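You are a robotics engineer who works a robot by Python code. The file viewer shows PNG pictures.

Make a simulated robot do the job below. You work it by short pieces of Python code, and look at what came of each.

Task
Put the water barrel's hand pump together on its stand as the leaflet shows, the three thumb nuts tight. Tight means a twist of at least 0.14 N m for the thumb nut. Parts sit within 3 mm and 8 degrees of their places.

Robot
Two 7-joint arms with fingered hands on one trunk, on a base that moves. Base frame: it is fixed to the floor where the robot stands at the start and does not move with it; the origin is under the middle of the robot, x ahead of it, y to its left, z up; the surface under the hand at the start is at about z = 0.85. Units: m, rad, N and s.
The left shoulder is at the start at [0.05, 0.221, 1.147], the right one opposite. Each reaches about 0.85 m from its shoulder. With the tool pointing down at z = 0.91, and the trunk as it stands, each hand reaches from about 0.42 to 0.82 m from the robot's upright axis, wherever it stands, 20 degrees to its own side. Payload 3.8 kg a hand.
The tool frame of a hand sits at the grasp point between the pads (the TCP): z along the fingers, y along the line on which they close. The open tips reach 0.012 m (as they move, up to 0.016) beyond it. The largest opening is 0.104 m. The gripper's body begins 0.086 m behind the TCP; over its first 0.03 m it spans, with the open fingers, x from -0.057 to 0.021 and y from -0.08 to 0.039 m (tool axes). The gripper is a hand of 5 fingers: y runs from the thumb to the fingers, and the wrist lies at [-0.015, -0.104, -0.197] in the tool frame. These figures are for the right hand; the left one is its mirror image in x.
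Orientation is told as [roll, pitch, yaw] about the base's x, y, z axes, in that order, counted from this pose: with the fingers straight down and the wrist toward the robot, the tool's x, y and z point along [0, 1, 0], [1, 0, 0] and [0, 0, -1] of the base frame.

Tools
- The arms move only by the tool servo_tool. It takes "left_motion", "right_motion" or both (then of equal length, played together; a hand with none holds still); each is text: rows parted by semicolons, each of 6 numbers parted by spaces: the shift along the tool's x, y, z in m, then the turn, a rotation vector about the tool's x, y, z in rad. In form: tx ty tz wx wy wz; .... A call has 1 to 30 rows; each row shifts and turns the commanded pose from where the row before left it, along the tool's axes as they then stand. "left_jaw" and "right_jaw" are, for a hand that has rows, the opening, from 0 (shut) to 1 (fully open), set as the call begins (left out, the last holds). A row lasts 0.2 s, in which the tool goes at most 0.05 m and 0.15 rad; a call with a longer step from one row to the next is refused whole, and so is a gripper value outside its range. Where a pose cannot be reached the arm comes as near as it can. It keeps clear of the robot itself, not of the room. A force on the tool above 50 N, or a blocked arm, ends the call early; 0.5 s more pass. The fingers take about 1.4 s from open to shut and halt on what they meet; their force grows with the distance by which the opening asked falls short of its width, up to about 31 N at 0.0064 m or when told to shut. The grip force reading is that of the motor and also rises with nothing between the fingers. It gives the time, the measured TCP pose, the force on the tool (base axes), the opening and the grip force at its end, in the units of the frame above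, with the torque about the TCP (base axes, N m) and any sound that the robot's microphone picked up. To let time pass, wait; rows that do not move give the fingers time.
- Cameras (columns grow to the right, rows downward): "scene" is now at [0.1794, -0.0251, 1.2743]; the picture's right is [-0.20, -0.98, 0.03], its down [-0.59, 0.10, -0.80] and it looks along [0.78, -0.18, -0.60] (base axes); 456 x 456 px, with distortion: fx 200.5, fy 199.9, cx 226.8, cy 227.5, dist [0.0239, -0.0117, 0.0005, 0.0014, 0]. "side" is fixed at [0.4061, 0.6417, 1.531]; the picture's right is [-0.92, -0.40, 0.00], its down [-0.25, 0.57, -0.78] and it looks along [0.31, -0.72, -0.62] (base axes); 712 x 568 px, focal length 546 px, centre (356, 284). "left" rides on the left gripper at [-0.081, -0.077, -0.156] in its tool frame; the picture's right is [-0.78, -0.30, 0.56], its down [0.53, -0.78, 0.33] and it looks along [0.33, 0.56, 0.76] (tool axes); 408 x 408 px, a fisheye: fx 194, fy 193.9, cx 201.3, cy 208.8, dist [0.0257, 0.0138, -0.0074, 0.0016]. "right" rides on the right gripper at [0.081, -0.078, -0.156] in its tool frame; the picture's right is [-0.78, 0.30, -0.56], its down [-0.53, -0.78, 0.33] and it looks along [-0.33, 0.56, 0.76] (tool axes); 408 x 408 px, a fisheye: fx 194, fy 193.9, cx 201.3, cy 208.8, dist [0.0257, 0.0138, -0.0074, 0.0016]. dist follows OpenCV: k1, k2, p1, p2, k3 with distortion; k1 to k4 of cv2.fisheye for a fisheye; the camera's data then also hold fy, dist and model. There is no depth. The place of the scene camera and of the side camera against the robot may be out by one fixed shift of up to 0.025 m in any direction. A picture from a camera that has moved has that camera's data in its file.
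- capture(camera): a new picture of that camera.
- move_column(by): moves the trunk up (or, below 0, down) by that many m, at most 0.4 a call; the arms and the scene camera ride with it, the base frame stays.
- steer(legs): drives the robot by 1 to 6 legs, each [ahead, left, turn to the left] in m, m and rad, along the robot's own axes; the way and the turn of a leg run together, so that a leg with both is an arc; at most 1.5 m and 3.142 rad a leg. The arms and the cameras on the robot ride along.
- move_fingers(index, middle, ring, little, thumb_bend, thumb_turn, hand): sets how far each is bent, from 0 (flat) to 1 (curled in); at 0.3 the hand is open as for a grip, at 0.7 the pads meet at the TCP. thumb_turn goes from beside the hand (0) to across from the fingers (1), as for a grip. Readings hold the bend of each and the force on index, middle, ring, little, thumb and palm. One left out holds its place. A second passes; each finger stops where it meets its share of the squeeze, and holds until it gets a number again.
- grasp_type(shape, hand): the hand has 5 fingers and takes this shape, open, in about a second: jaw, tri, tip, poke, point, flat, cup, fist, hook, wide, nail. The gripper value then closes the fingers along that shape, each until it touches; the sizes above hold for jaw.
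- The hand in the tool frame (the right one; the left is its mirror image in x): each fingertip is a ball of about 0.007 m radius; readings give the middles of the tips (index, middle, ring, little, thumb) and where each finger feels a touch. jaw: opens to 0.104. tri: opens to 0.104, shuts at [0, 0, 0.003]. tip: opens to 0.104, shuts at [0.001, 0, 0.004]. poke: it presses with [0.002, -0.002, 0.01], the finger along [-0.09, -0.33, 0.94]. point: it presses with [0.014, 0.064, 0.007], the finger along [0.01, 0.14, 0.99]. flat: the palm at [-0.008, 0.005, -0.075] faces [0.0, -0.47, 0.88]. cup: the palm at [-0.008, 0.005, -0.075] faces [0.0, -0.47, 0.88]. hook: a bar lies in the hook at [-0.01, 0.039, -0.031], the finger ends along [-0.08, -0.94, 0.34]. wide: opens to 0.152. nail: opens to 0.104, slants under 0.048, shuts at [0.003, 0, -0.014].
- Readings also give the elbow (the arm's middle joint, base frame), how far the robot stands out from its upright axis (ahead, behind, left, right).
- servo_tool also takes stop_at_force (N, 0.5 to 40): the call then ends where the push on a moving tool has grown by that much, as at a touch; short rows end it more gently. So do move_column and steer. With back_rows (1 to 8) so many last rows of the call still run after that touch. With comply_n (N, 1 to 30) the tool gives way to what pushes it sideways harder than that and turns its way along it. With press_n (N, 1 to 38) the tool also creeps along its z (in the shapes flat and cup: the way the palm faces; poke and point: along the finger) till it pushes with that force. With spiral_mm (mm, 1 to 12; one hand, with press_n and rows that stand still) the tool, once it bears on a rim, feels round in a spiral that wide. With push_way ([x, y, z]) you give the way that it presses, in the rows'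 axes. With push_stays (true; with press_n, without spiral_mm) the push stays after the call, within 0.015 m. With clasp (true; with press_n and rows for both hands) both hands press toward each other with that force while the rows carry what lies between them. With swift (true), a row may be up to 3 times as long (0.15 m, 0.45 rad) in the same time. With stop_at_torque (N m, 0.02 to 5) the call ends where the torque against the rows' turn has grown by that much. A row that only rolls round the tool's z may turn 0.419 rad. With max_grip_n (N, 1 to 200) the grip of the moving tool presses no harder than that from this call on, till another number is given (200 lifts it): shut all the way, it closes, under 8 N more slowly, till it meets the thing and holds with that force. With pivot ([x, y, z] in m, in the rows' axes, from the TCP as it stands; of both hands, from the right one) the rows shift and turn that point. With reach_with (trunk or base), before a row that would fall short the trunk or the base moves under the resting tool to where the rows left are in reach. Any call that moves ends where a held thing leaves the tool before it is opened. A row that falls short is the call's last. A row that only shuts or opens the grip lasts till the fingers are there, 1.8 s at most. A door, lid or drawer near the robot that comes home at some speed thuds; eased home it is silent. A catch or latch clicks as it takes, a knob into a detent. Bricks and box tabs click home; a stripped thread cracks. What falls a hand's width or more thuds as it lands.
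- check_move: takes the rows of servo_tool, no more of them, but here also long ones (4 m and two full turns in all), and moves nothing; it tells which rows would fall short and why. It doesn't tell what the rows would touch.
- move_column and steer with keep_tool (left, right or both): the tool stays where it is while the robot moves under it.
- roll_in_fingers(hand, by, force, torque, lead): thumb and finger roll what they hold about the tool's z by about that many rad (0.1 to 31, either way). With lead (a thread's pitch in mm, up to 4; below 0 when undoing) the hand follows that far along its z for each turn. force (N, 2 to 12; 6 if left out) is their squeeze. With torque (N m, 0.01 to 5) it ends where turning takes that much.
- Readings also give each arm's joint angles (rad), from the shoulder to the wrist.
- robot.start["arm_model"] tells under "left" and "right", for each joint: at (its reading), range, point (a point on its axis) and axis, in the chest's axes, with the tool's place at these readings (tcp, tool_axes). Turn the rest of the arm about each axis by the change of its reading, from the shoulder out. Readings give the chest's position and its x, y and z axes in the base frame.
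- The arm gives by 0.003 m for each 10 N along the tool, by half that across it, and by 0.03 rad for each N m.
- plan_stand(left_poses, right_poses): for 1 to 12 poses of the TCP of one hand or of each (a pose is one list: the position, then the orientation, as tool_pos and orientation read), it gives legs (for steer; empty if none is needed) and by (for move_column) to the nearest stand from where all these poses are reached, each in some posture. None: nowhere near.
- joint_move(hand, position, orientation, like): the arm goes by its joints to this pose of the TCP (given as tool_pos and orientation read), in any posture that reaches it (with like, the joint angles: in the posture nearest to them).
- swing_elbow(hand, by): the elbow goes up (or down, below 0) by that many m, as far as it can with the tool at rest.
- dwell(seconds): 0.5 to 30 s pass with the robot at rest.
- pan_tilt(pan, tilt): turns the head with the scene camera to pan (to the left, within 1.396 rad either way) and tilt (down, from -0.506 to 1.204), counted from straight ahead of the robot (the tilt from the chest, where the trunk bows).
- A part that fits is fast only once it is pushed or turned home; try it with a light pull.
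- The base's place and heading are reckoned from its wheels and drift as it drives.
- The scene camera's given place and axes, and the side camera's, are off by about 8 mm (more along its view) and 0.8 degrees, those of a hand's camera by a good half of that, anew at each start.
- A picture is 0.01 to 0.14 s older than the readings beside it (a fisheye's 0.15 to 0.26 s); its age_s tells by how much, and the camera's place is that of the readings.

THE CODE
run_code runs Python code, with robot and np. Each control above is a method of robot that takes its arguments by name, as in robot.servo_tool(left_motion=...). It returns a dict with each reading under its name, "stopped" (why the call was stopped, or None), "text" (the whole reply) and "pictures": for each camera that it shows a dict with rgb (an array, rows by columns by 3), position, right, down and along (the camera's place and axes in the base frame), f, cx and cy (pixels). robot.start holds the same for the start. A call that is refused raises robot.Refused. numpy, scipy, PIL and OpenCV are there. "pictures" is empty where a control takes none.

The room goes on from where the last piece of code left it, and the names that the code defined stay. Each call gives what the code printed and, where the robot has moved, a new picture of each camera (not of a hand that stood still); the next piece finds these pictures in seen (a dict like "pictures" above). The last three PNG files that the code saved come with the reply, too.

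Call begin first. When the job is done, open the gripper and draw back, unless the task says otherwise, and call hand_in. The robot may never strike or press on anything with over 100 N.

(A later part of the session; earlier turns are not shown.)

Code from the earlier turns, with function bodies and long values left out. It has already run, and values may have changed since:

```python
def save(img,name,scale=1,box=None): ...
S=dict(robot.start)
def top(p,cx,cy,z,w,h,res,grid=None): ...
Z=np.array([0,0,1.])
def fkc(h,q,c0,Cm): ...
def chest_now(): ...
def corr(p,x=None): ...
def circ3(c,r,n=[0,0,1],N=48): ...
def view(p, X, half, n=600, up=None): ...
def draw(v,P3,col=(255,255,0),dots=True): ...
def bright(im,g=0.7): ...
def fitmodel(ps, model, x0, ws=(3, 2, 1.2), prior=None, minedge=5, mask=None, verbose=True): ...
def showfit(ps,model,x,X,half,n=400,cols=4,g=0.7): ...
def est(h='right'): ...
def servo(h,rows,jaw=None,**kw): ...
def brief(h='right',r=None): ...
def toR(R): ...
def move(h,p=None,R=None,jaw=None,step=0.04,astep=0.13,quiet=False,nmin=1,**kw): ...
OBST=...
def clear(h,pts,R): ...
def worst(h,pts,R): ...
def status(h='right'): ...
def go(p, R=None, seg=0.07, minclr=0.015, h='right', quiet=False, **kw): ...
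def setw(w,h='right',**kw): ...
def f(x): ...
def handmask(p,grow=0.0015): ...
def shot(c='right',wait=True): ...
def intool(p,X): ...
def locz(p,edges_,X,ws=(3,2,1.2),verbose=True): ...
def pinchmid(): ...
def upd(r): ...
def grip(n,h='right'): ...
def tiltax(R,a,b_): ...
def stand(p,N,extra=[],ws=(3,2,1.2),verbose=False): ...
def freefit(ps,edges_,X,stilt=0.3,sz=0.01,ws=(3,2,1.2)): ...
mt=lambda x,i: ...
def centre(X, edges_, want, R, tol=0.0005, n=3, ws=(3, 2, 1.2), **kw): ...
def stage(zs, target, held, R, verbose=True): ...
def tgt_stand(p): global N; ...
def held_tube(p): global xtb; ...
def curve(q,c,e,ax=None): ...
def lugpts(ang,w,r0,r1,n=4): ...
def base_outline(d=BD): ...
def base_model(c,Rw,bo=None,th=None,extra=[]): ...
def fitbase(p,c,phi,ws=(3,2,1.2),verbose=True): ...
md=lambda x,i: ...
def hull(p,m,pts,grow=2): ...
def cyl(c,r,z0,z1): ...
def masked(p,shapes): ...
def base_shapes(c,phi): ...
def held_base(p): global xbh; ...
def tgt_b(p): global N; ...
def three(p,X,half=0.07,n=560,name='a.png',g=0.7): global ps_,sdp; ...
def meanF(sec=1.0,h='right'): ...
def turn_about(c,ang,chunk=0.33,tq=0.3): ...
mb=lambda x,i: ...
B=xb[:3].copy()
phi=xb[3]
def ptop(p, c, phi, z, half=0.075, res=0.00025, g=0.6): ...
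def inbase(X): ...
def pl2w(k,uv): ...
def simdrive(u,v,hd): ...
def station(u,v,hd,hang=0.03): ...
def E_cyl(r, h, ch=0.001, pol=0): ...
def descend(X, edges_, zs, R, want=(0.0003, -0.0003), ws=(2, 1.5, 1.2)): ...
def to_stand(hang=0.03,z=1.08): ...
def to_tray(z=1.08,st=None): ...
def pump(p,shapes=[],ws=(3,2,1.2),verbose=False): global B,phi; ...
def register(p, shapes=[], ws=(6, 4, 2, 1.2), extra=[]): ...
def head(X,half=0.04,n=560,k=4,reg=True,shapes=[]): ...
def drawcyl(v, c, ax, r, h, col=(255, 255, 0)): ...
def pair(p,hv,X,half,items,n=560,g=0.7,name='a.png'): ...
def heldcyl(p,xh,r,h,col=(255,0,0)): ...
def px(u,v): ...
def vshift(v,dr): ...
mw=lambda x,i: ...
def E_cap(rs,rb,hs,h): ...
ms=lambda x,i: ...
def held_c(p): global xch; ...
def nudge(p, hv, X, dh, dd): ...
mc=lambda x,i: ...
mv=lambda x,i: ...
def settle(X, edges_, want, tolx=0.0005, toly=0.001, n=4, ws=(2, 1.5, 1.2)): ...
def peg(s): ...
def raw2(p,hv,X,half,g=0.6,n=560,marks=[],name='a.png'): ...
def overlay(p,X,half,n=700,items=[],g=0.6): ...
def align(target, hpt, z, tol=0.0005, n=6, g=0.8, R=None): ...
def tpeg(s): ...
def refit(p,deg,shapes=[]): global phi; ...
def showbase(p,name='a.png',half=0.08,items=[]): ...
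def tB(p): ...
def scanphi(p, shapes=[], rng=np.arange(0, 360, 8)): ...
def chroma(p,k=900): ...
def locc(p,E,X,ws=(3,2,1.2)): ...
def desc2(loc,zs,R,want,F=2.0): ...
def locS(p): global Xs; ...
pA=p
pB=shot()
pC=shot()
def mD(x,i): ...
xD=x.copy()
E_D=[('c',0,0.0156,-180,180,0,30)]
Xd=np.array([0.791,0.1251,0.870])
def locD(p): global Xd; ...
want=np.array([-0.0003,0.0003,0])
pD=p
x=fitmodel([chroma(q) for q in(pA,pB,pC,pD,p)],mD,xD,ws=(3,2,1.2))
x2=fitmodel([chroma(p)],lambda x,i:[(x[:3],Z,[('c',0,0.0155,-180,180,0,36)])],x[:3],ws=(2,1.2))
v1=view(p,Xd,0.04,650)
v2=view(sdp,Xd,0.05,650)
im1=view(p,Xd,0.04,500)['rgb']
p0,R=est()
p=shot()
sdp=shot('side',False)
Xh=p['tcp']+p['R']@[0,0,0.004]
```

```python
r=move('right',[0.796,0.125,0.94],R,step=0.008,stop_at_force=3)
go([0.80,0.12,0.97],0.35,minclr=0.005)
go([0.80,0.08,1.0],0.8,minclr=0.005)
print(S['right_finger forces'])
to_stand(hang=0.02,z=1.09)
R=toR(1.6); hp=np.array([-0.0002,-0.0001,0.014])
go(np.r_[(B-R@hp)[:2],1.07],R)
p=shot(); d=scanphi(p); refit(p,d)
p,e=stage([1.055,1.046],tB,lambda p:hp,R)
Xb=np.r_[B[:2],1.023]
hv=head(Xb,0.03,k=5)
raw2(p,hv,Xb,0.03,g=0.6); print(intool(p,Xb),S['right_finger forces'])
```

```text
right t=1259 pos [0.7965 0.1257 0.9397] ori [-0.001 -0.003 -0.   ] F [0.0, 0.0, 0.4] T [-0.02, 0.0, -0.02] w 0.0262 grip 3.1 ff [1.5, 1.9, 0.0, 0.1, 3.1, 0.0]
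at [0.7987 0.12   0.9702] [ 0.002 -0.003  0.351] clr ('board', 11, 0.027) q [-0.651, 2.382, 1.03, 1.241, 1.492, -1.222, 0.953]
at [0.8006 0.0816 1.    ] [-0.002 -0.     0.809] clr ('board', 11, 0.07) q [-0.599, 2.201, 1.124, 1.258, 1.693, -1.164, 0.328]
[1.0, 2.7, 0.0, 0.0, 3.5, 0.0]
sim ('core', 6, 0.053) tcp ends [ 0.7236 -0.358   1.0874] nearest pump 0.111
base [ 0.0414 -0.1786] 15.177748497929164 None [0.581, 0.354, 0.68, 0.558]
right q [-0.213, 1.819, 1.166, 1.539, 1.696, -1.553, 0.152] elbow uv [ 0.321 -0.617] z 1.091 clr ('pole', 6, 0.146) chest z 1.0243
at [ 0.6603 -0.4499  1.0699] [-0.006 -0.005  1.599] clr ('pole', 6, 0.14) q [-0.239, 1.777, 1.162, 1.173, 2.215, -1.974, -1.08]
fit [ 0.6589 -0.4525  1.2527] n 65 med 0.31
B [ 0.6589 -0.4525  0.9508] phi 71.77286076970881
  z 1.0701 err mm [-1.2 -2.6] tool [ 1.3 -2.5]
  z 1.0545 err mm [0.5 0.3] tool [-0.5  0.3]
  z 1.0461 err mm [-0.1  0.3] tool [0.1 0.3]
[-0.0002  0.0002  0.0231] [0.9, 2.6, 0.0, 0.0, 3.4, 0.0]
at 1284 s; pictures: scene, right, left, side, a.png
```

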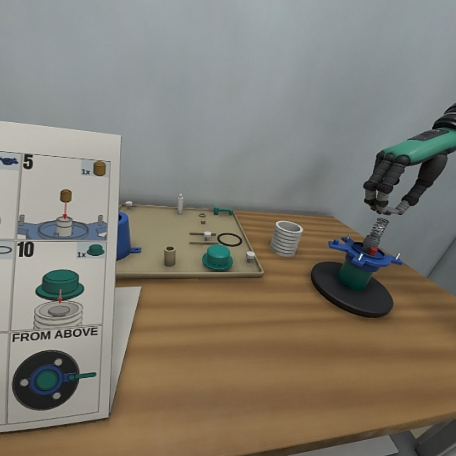

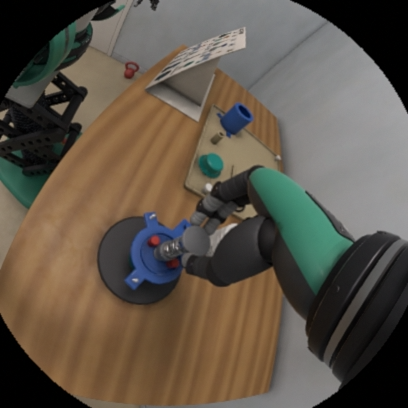

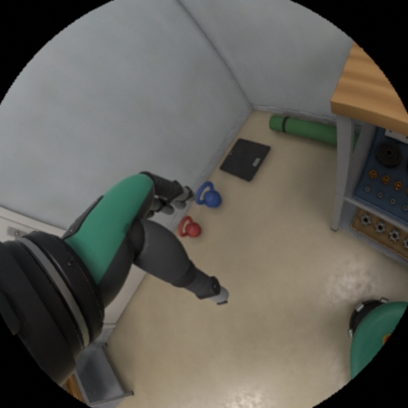

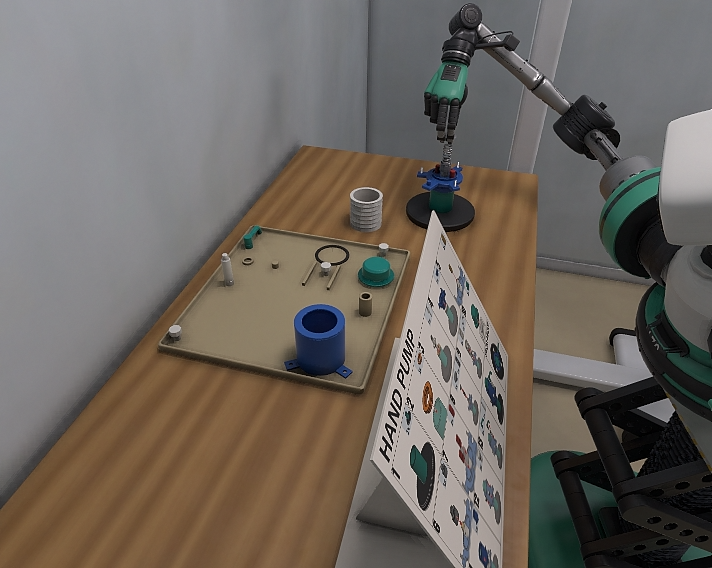

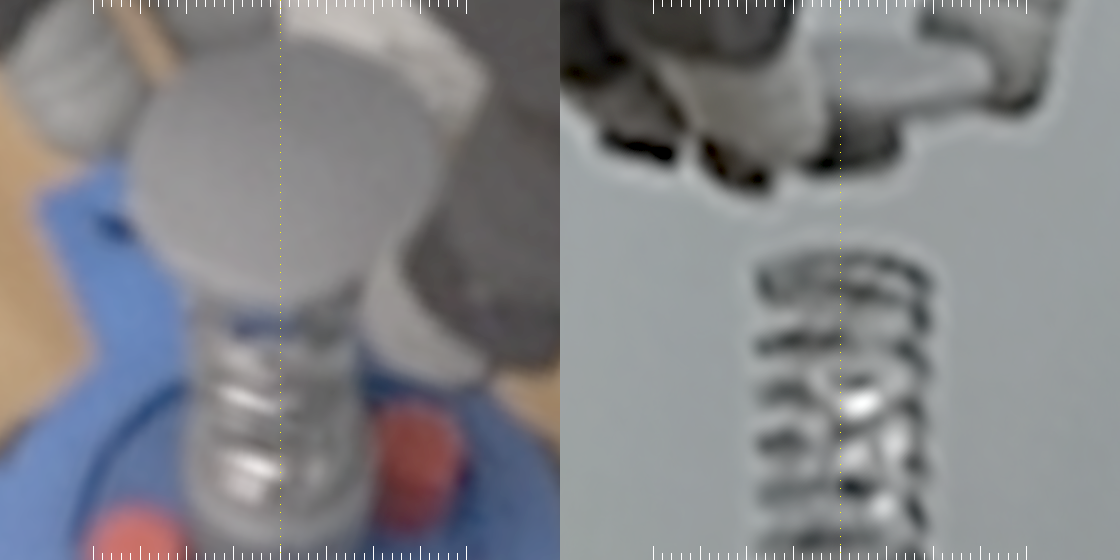

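```python
hp=np.array([-0.0007,-0.0004,0.014])
p,e=align(tB,hp,1.042,tol=0.0005,n=3)
r=servo('right',[[0,0,0.001,0,0,0]]*17,stop_at_force=1.5); brief(); print(r.get('heard')); meanF(0.8)
p=shot(); pump(p); Xb=np.r_[B[:2],1.023]; print(intool(p,Xb))
hv=head(Xb,0.03,k=4)
raw2(p,hv,Xb,0.03,g=0.6)
```

```text
align z 1.0461 tool err mm [0.7 0.2]
  align z 1.0424 tool err mm [ 0.3 -0.6]
  align z 1.0421 tool err mm [0.4 0.8]
  align z 1.0420 tool err mm [ 0.8 -0.6]
   >> stopped in row 17 (right hand): the force on the tool changed by as much as was asked; the commanded pose now lies on the row's line, as far along as the tool got
right t=1293 pos [ 0.6574 -0.4549  1.0273] ori [0.007 0.005 1.597] F [0.4, 0.5, 0.6] T [-0.01, 0.0, -0.02] w 0.0243 grip 3.2 ff [0.9, 2.9, 0.0, 0.0, 3.4, 0.1]
None
meanF [0.33, 0.38, 1.06] T [0.02, 0.0, 0.0] pos [0.6573, -0.4549, 1.0273]
[-0.0006  0.0001  0.0043]
at 1301 s; pictures: scene, right, side, a.png
```

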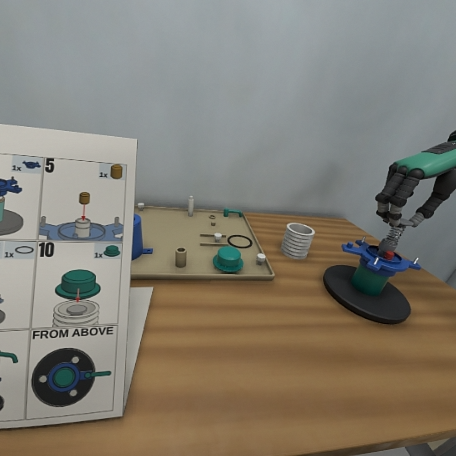

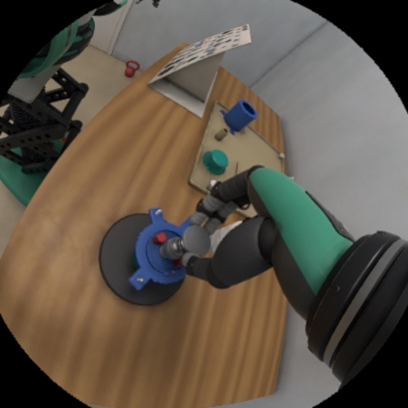

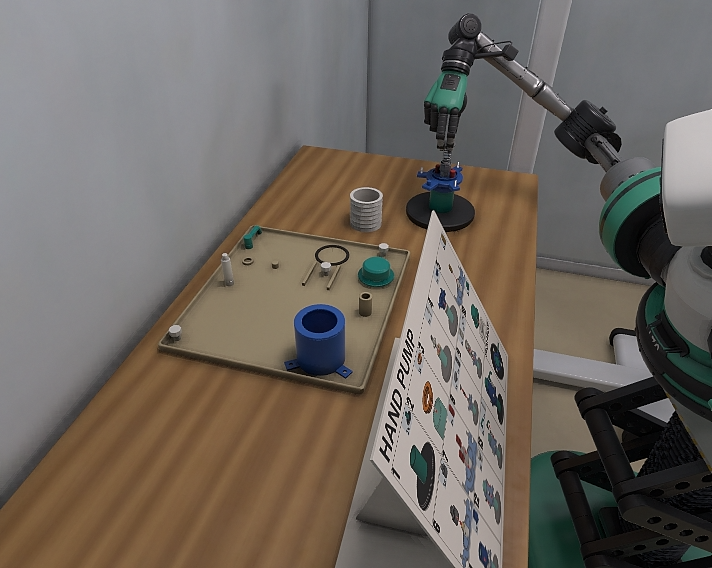

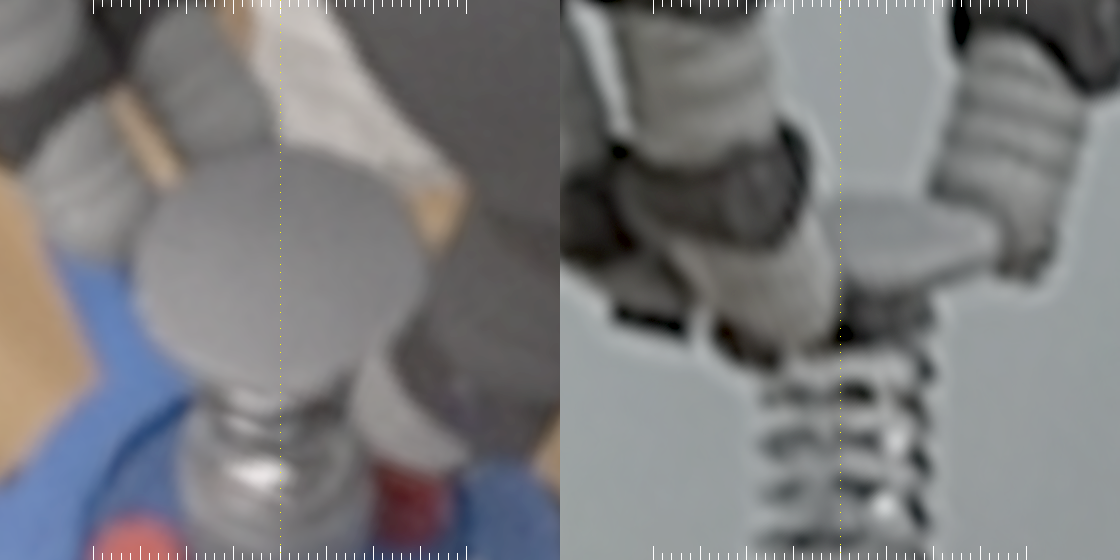

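```python
r=servo('right',[[0,0,-0.0004,0,0,0]]); setw(0.042)
p0,R=est(); r=move('right',p0+[0,0,0.04],R,step=0.007,stop_at_force=2)
p=shot(); pump(p); Xb=np.r_[B[:2],1.01]
hv=head(Xb,0.035,k=5)
raw2(p,hv,Xb,0.035,g=0.7)
OBST['core']=(B[:2].copy(),0.016,1.03); OBST['pump']=(B[:2].copy(),0.065,0.975); print(B,np.degrees(phi))
```

```text
right t=1305 pos [ 0.6573 -0.4531  1.0682] ori [0.008 0.004 1.598] F [0.5, 0.4, 0.1] T [0.01, -0.02, -0.01] w 0.0408 grip 0.0 ff [0.0, 0.1, 0.1, 0.0, 0.0, 0.0]
[ 0.659  -0.4525  0.9508] 71.7503731182407
at 1313 s; pictures: scene, right, side, a.png
```

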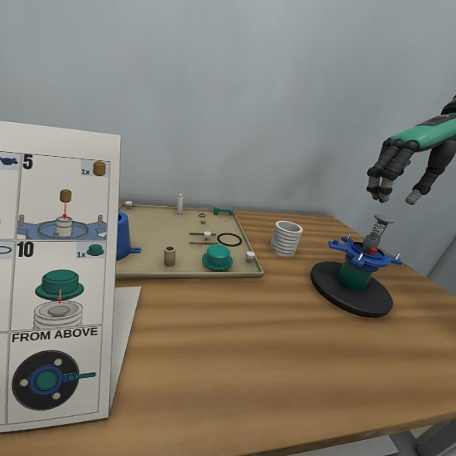

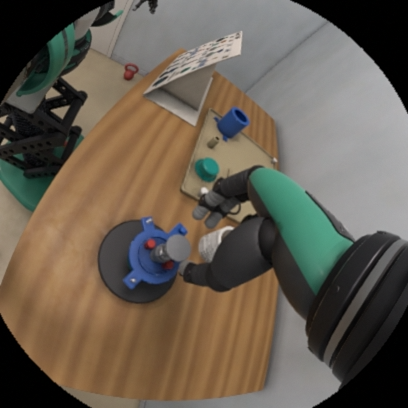

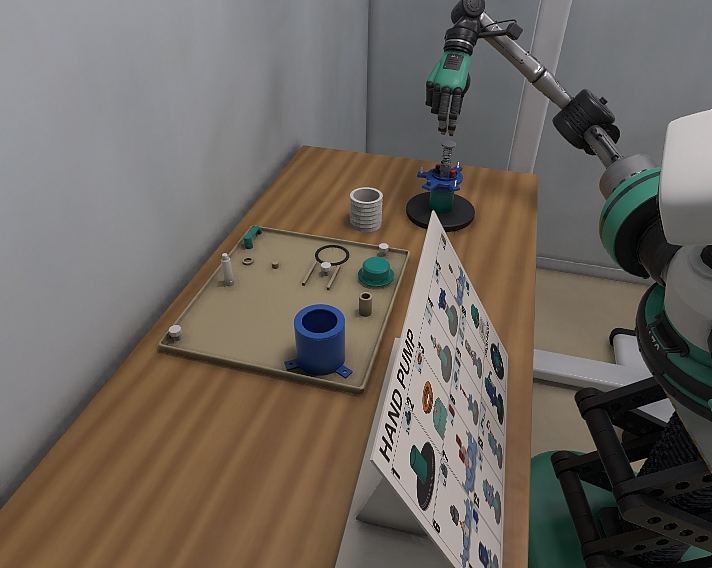

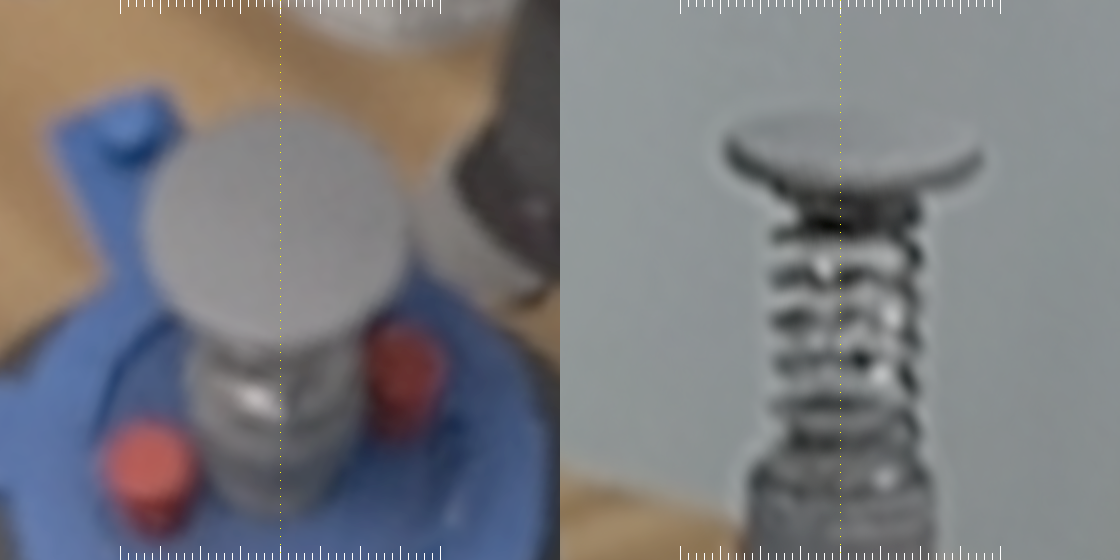

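```python
go([0.70,-0.38,1.09],1.2)
go([0.80,-0.20,1.02],0.9)
go([0.82,-0.19,0.96],0.9)
pA=shot()
save(top(corr(pA),0.80,-0.18,0.859,0.2,0.2,0.00025,grid=0.02),'b.png')
go([0.81,-0.19,0.93],0.3)
pB=shot()
def mO(x,i): return [(np.r_[x[:2],x[2]],Z,[('c',0,x[3]+x[4],-180,180,0,36),('c',0,x[3]-x[4],-180,180,0,36)])]
x=fitmodel([pA,pB],mO,np.array([0.812,-0.19,0.859,0.034,0.0025]),ws=(4,3,2,1.2)); xO=x.copy()
save(showfit([pA,pB],mO,x,x[:3],0.05,600),'a.png'); status()
```

```text
at [ 0.7    -0.3797  1.0902] [0.001 0.002 1.205] clr ('pole', 6, 0.145) q [-0.213, 1.871, 1.094, 1.269, 2.149, -1.679, -0.661]
at [ 0.7993 -0.2007  1.0205] [-0.002  0.002  0.903] clr ('core', 9, 0.116) q [-0.504, 2.255, 1.021, 1.201, 2.131, -1.166, -0.272]
at [ 0.8203 -0.1891  0.9599] [-0.002  0.001  0.903] clr ('core', 9, 0.084) q [-0.62, 2.265, 1.0, 1.201, 2.129, -1.035, -0.302]
at [ 0.8088 -0.1908  0.9315] [-0.005 -0.001  0.297] clr ('core', 10, 0.092) q [-0.41, 2.306, 0.707, 1.506, 1.719, -0.92, 0.67]
fit [ 0.8132 -0.1891  0.8594  0.0325  0.0031] n 136 med 0.17
right q [-0.412, 2.307, 0.709, 1.503, 1.719, -0.918, 0.668] elbow uv [ 0.396 -0.521] z 1.151 clr ('core', 10, 0.111) chest z 1.0216
at 1324 s; pictures: scene, right, side, b.png, a.png
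```

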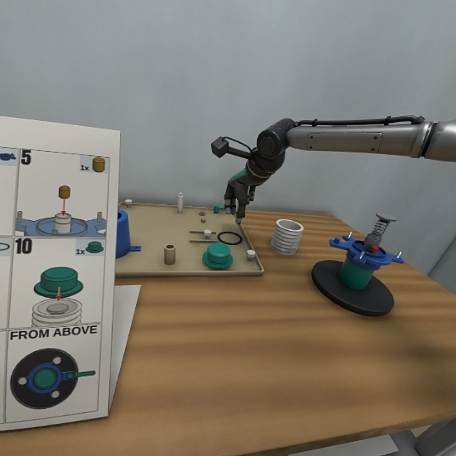

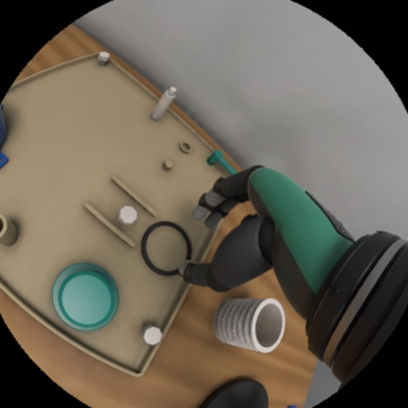

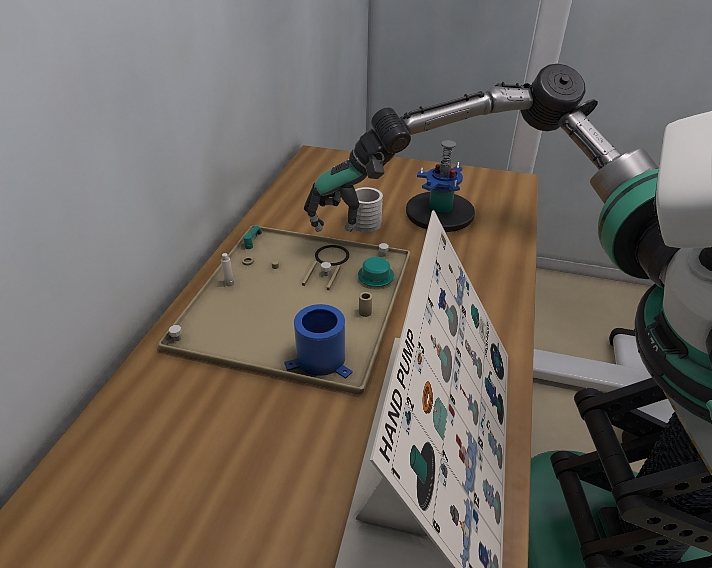

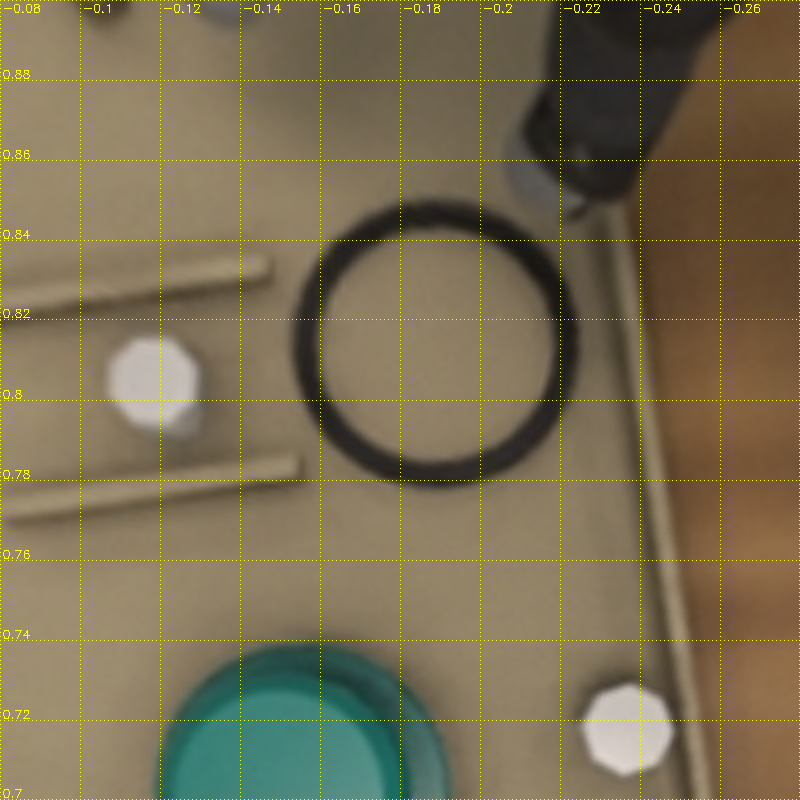

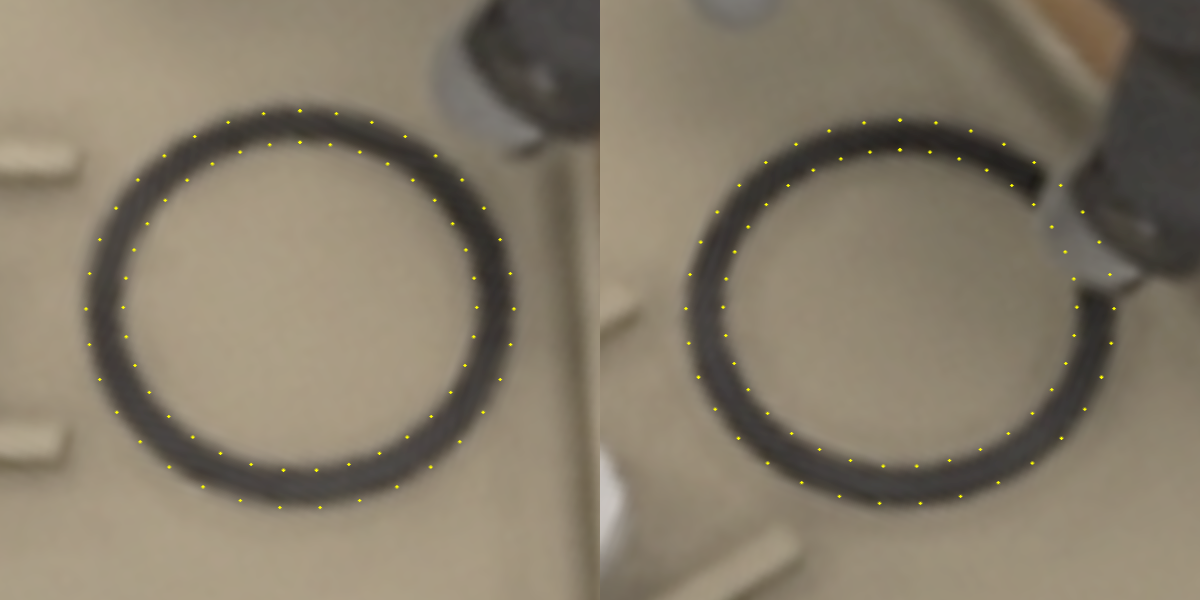

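```python
setw(0.068); print(S['right_fingertips'])
setw(0.078); print(S['right_fingertips'])
E_O=[('c',0,0.0356,-180,180,0,36),('c',0,0.0294,-180,180,0,36)]
Xo=np.array([0.8132,-0.1891,0.8594])
def locO(p):
    global Xo
    Xo,m=locz(p,E_O,Xo,verbose=False); return Xo
R=toR(0.2); want=np.array([-0.0004,0.0,0])
go(np.r_[Xo[:2],0.91],R)
X,p=desc2(locO,[0.89,0.875],R,want[:2])
r=servo('right',[[0,0,0.001,0,0,0]]*12,stop_at_force=1.5); brief(); meanF(0.6); print(S.get('right_touch'),S['right_fingertips'])
p=shot(); print(intool(p,locO(p))); three(p,Xo,0.065)
```

```text
[[0.0084, 0.041, 0.004], [-0.0094, 0.0413, 0.0038], [-0.0252, -0.0077, -0.0553], [-0.0358, -0.0078, -0.0627], [0.0, -0.0418, 0.0024]]
[[0.0089, 0.0457, 0.0044], [-0.0085, 0.0453, 0.0041], [-0.0252, -0.0077, -0.0553], [-0.0358, -0.0078, -0.0627], [0.0003, -0.0474, 0.0025]]
at [ 0.8127 -0.1895  0.9102] [0.    0.001 0.198] clr ('core', 10, 0.11) q [-0.431, 2.342, 0.668, 1.513, 1.66, -0.897, 0.829]
  z 0.9101 off mm [ 0.5 -0.8]
  z 0.8895 off mm [-2.6  0.4]
  z 0.8747 off mm [ 1.  -0.8]
   >> stopped in row 9 (right hand): the force on the tool changed by as much as was asked; the commanded pose now lies on the row's line, as far along as the tool got
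right t=1332 pos [ 0.8135 -0.1895  0.8679] ori [ 0.005 -0.002  0.2  ] F [-0.4, -0.2, 0.3] T [0.01, 0.0, -0.01] w 0.0804 grip 0.1 ff [0.1, 0.3, 0.1, 0.1, 0.1, 0.0]
meanF [-0.14, -0.15, 0.15] T [0.0, -0.02, -0.01] pos [0.8137, -0.1894, 0.868]
[None, [-0.0129, 0.047, 0.0122], None, None, None] [[0.0089, 0.0457, 0.0044], [-0.0085, 0.0453, 0.0041], [-0.0252, -0.0077, -0.0553], [-0.0358, -0.0078, -0.0627], [-0.0003, -0.0485, 0.0028]]
[ 0.0001 -0.0017  0.0093]
at 1333 s; pictures: scene, right, side, a.png
```

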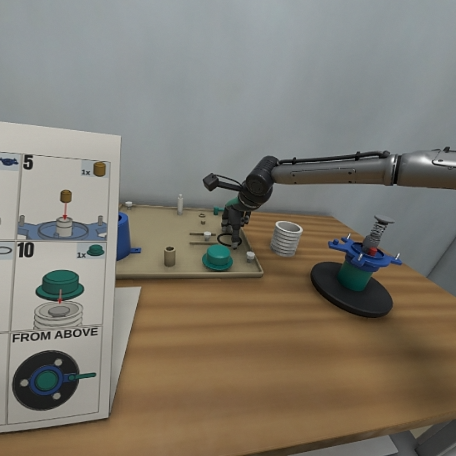

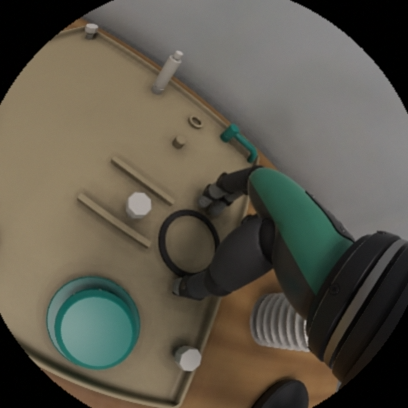

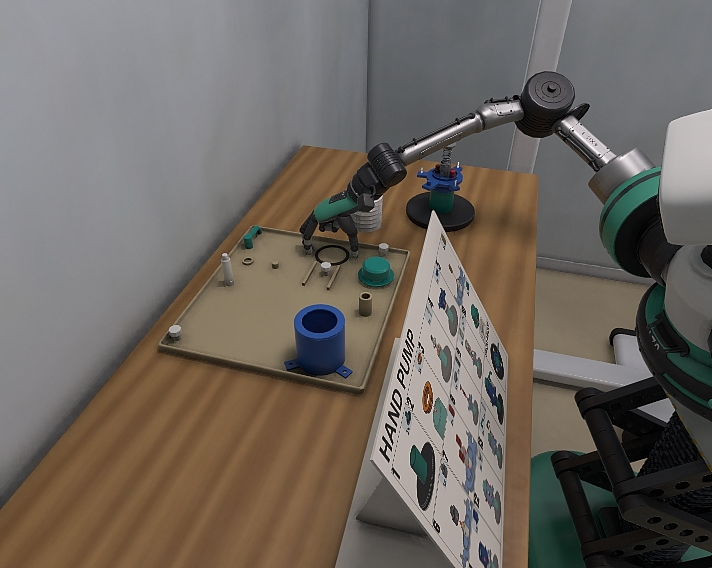

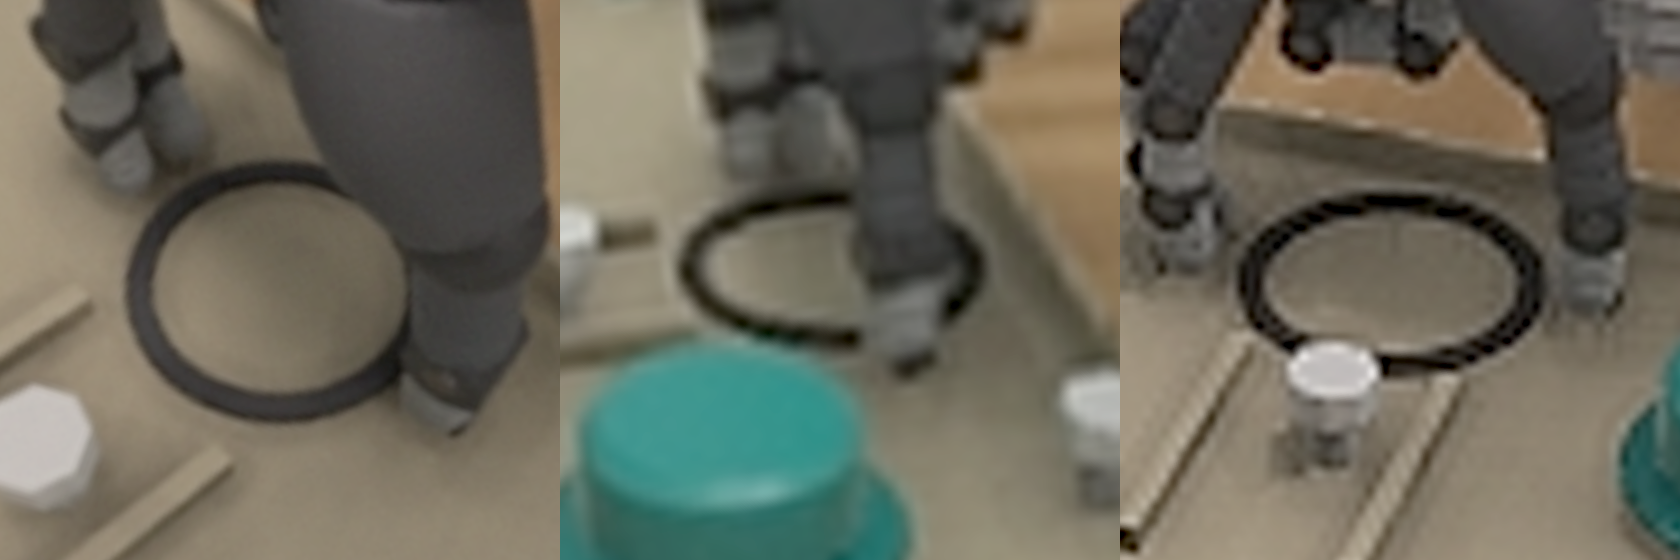

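```python
r=servo('right',[[0,-0.0005,0,-0.015,0,0],[0,0,0.0005,0,0,0],[0,0,0.0005,0,0,0]],stop_at_force=1.5); brief(); print(S.get('right_touch'))
setw(0.071); brief(); print(S.get('right_touch'))
grip(3); brief()
p=shot(); im1=view(p,Xo,0.06,560)['rgb']; print(intool(p,locO(p)))
three(p,Xo,0.065)
```

```text
right t=1334 pos [ 0.8133 -0.1902  0.8674] ori [ 0.005 -0.017  0.199] F [-0.4, 0.2, 0.3] T [0.0, 0.08, 0.0] w 0.0800 grip 0.1 ff [0.0, 0.0, 0.1, 0.0, 0.9, 0.0]
[None, None, None, None, [0.0029, -0.0528, 0.0118]]
right t=1335 pos [ 0.8133 -0.1902  0.8674] ori [ 0.005 -0.017  0.199] F [-0.1, -0.1, 1.9] T [-0.03, 0.12, 0.02] w 0.0714 grip 0.0 ff [0.0, 0.1, 0.0, 0.1, 1.6, 0.0]
[None, None, None, None, [0.0041, -0.0487, 0.0116]]
grip w 0.0576 [0.9, 1.9, 0.0, 0.0, 2.6, 0.0] F [0.3, 0.1, 2.8] touch [[0.008, 0.0331, 0.0104], [-0.0048, 0.0334, 0.011], None, None, [-0.0003, -0.036, 0.0091]] tips [[0.0084, 0.0353, 0.004], [-0.0093, 0.0349, 0.0044], [0.0, -0.0388, 0.0036]]
right t=1336 pos [ 0.8133 -0.1901  0.8677] ori [ 0.005 -0.017  0.2  ] F [0.3, 0.1, 2.8] T [0.01, 0.04, -0.01] w 0.0576 grip 2.7 ff [0.9, 1.9, 0.0, 0.0, 2.6, 0.0]
[ 0.0012 -0.0017  0.0084]
at 1337 s; pictures: scene, right, side, a.png
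```

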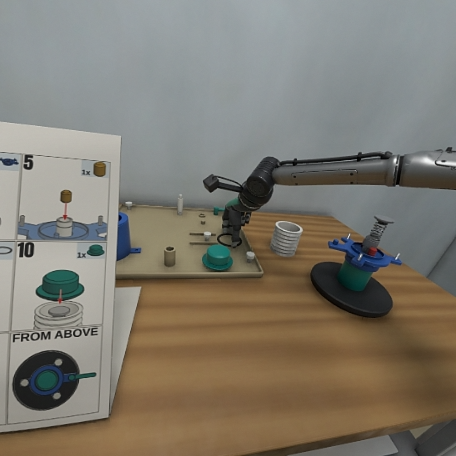

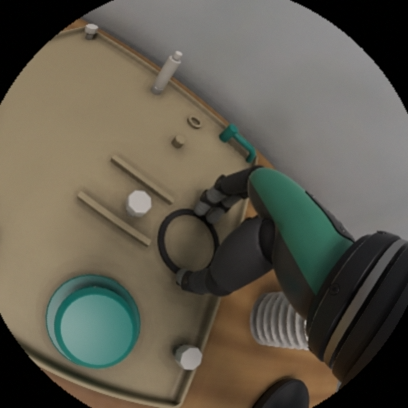

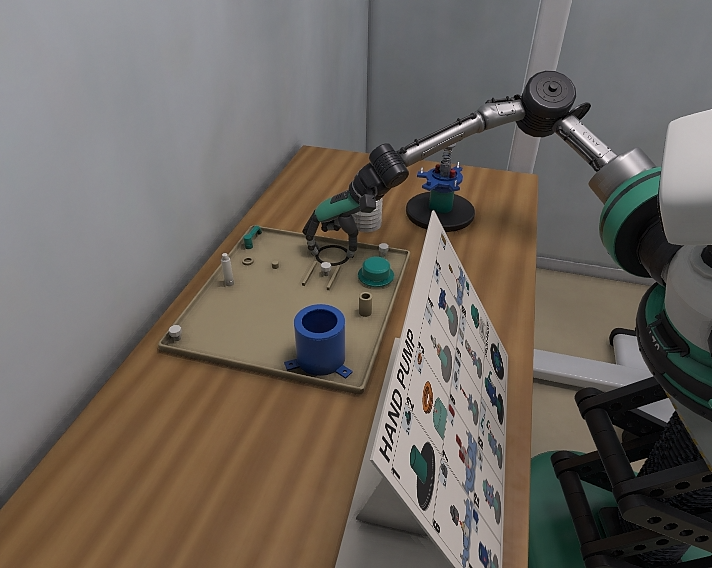

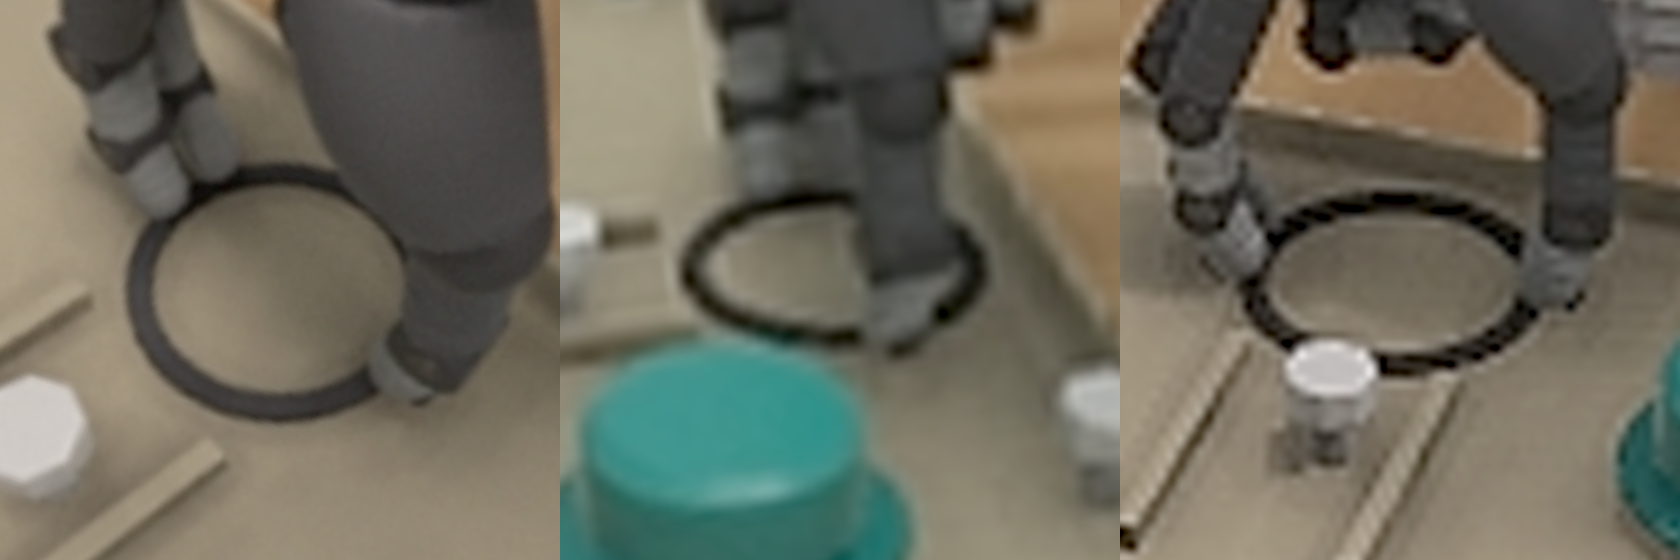

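```python
r=servo('right',[[0,0,-0.001,0,0,0]]*4+[[0,0,-0.002,0,0,0]]*4); brief(); print(r['stopped'],S.get('right_touch'),S['right_fingertips']); meanF(1.0); brief()
p=shot(); three(p,Xo,0.065)
```

```text
>> stopped in row 6 (right hand): the held thing left the tool; the commanded pose is now the measured one
right t=1338 pos [ 0.8131 -0.1908  0.8721] ori [ 0.004 -0.016  0.2  ] F [-0.6, 0.7, -0.1] T [-0.02, 0.01, 0.0] w 0.0448 grip 3.0 ff [0.0, 0.0, 0.0, 0.0, 0.0, 0.0]
stopped in row 6 (right hand): the held thing left the tool; the commanded pose is now the measured one None [[0.0094, 0.0288, 0.0041], [-0.0089, 0.0265, 0.0023], [-0.0248, -0.006, -0.0612], [-0.0373, -0.007, -0.0672], [-0.0003, -0.0299, 0.0029]]
meanF [0.32, -0.48, -0.17] T [0.0, 0.0, 0.0] pos [0.8131, -0.1907, 0.8721]
right t=1340 pos [ 0.8131 -0.1908  0.8721] ori [ 0.004 -0.016  0.2  ] F [-0.6, -0.6, 1.2] T [0.0, 0.0, 0.0] w 0.0091 grip 0.0 ff [0.0, 0.0, 0.0, 0.0, 0.1, 0.0]
at 1341 s; pictures: scene, right, side, a.png
```

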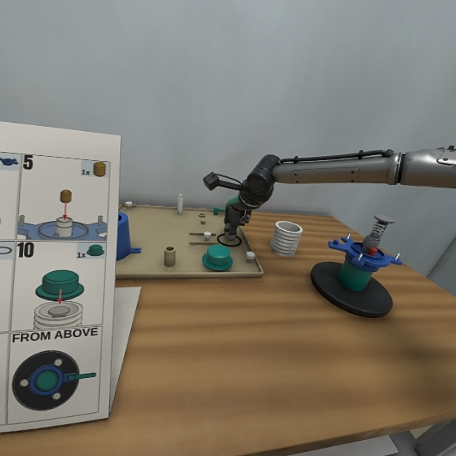

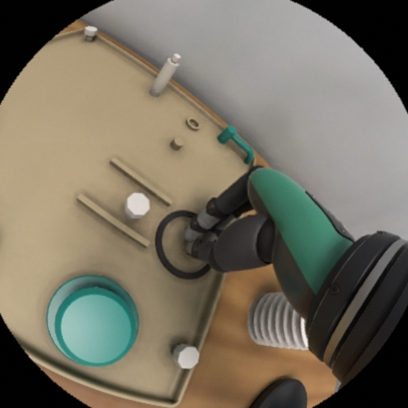

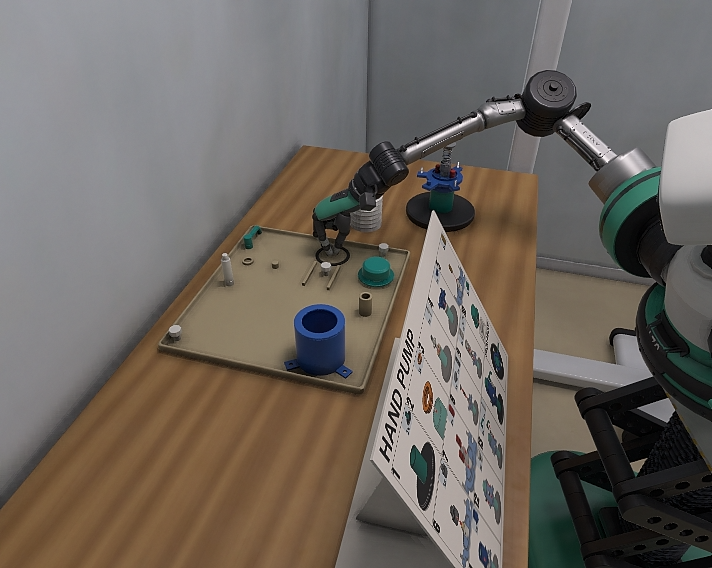

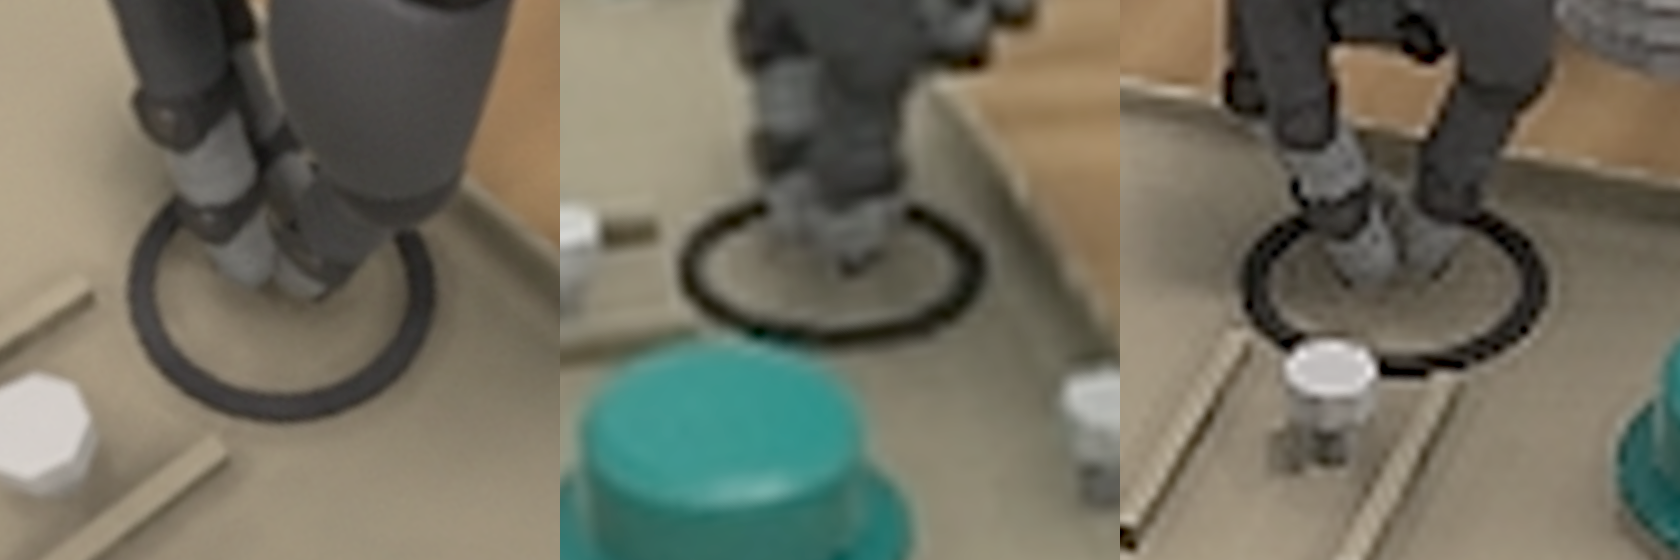

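```python
p0,R=est(); r=move('right',p0+[0,0,0.035],toR(0.15),step=0.01)
upd(robot.grasp_type(shape='nail',hand='right')); upd(robot.dwell(seconds=1.0))
setw(0.018); upd(robot.dwell(seconds=1.0)); print(S['right_fingertips'],S['right_width'])
p=shot(); print(locO(p))
R=toR(0.15); U3=np.r_[np.cos(0.15),np.sin(0.15),0]; V3=np.r_[-np.sin(0.15),np.cos(0.15),0]
mid=pinchmid(); print(mid)
go(np.r_[(Xo+0.0325*U3-R@[mid[0],mid[1],0])[:2],0.885],R)
p=shot(); print(intool(p,locO(p)+0.0325*U3))
three(p,Xo+0.0325*U3+[0,0,0.02],0.06)
save(top(corr(p),0.82,-0.2,0.868,0.14,0.14,0.0002,grid=0.01),'b.png')
```

```text
right t=1342 pos [ 0.8137 -0.1905  0.9068] ori [-0.001 -0.001  0.151] F [-0.2, 0.3, -0.1] T [-0.01, 0.01, -0.02] w 0.0000 grip 3.2 ff [0.0, 0.1, 0.0, 0.0, 0.0, 0.0]
[[0.0037, 0.0169, -0.0139], [-0.0093, -0.0039, -0.0462], [-0.0247, -0.0068, -0.0545], [-0.0367, -0.0078, -0.0613], [0.0016, -0.017, -0.015]] 0.0183
[ 0.812  -0.1895  0.8594]
[ 0.0027 -0.0001 -0.0144]
at [ 0.8441 -0.1879  0.8851] [-0.001 -0.     0.152] clr ('bellows', 16, 0.09) q [-0.574, 2.393, 0.709, 1.381, 1.644, -0.862, 0.843]
[0.0035 0.0011 0.0258]
at 1350 s; pictures: scene, right, side, a.png, b.png
```

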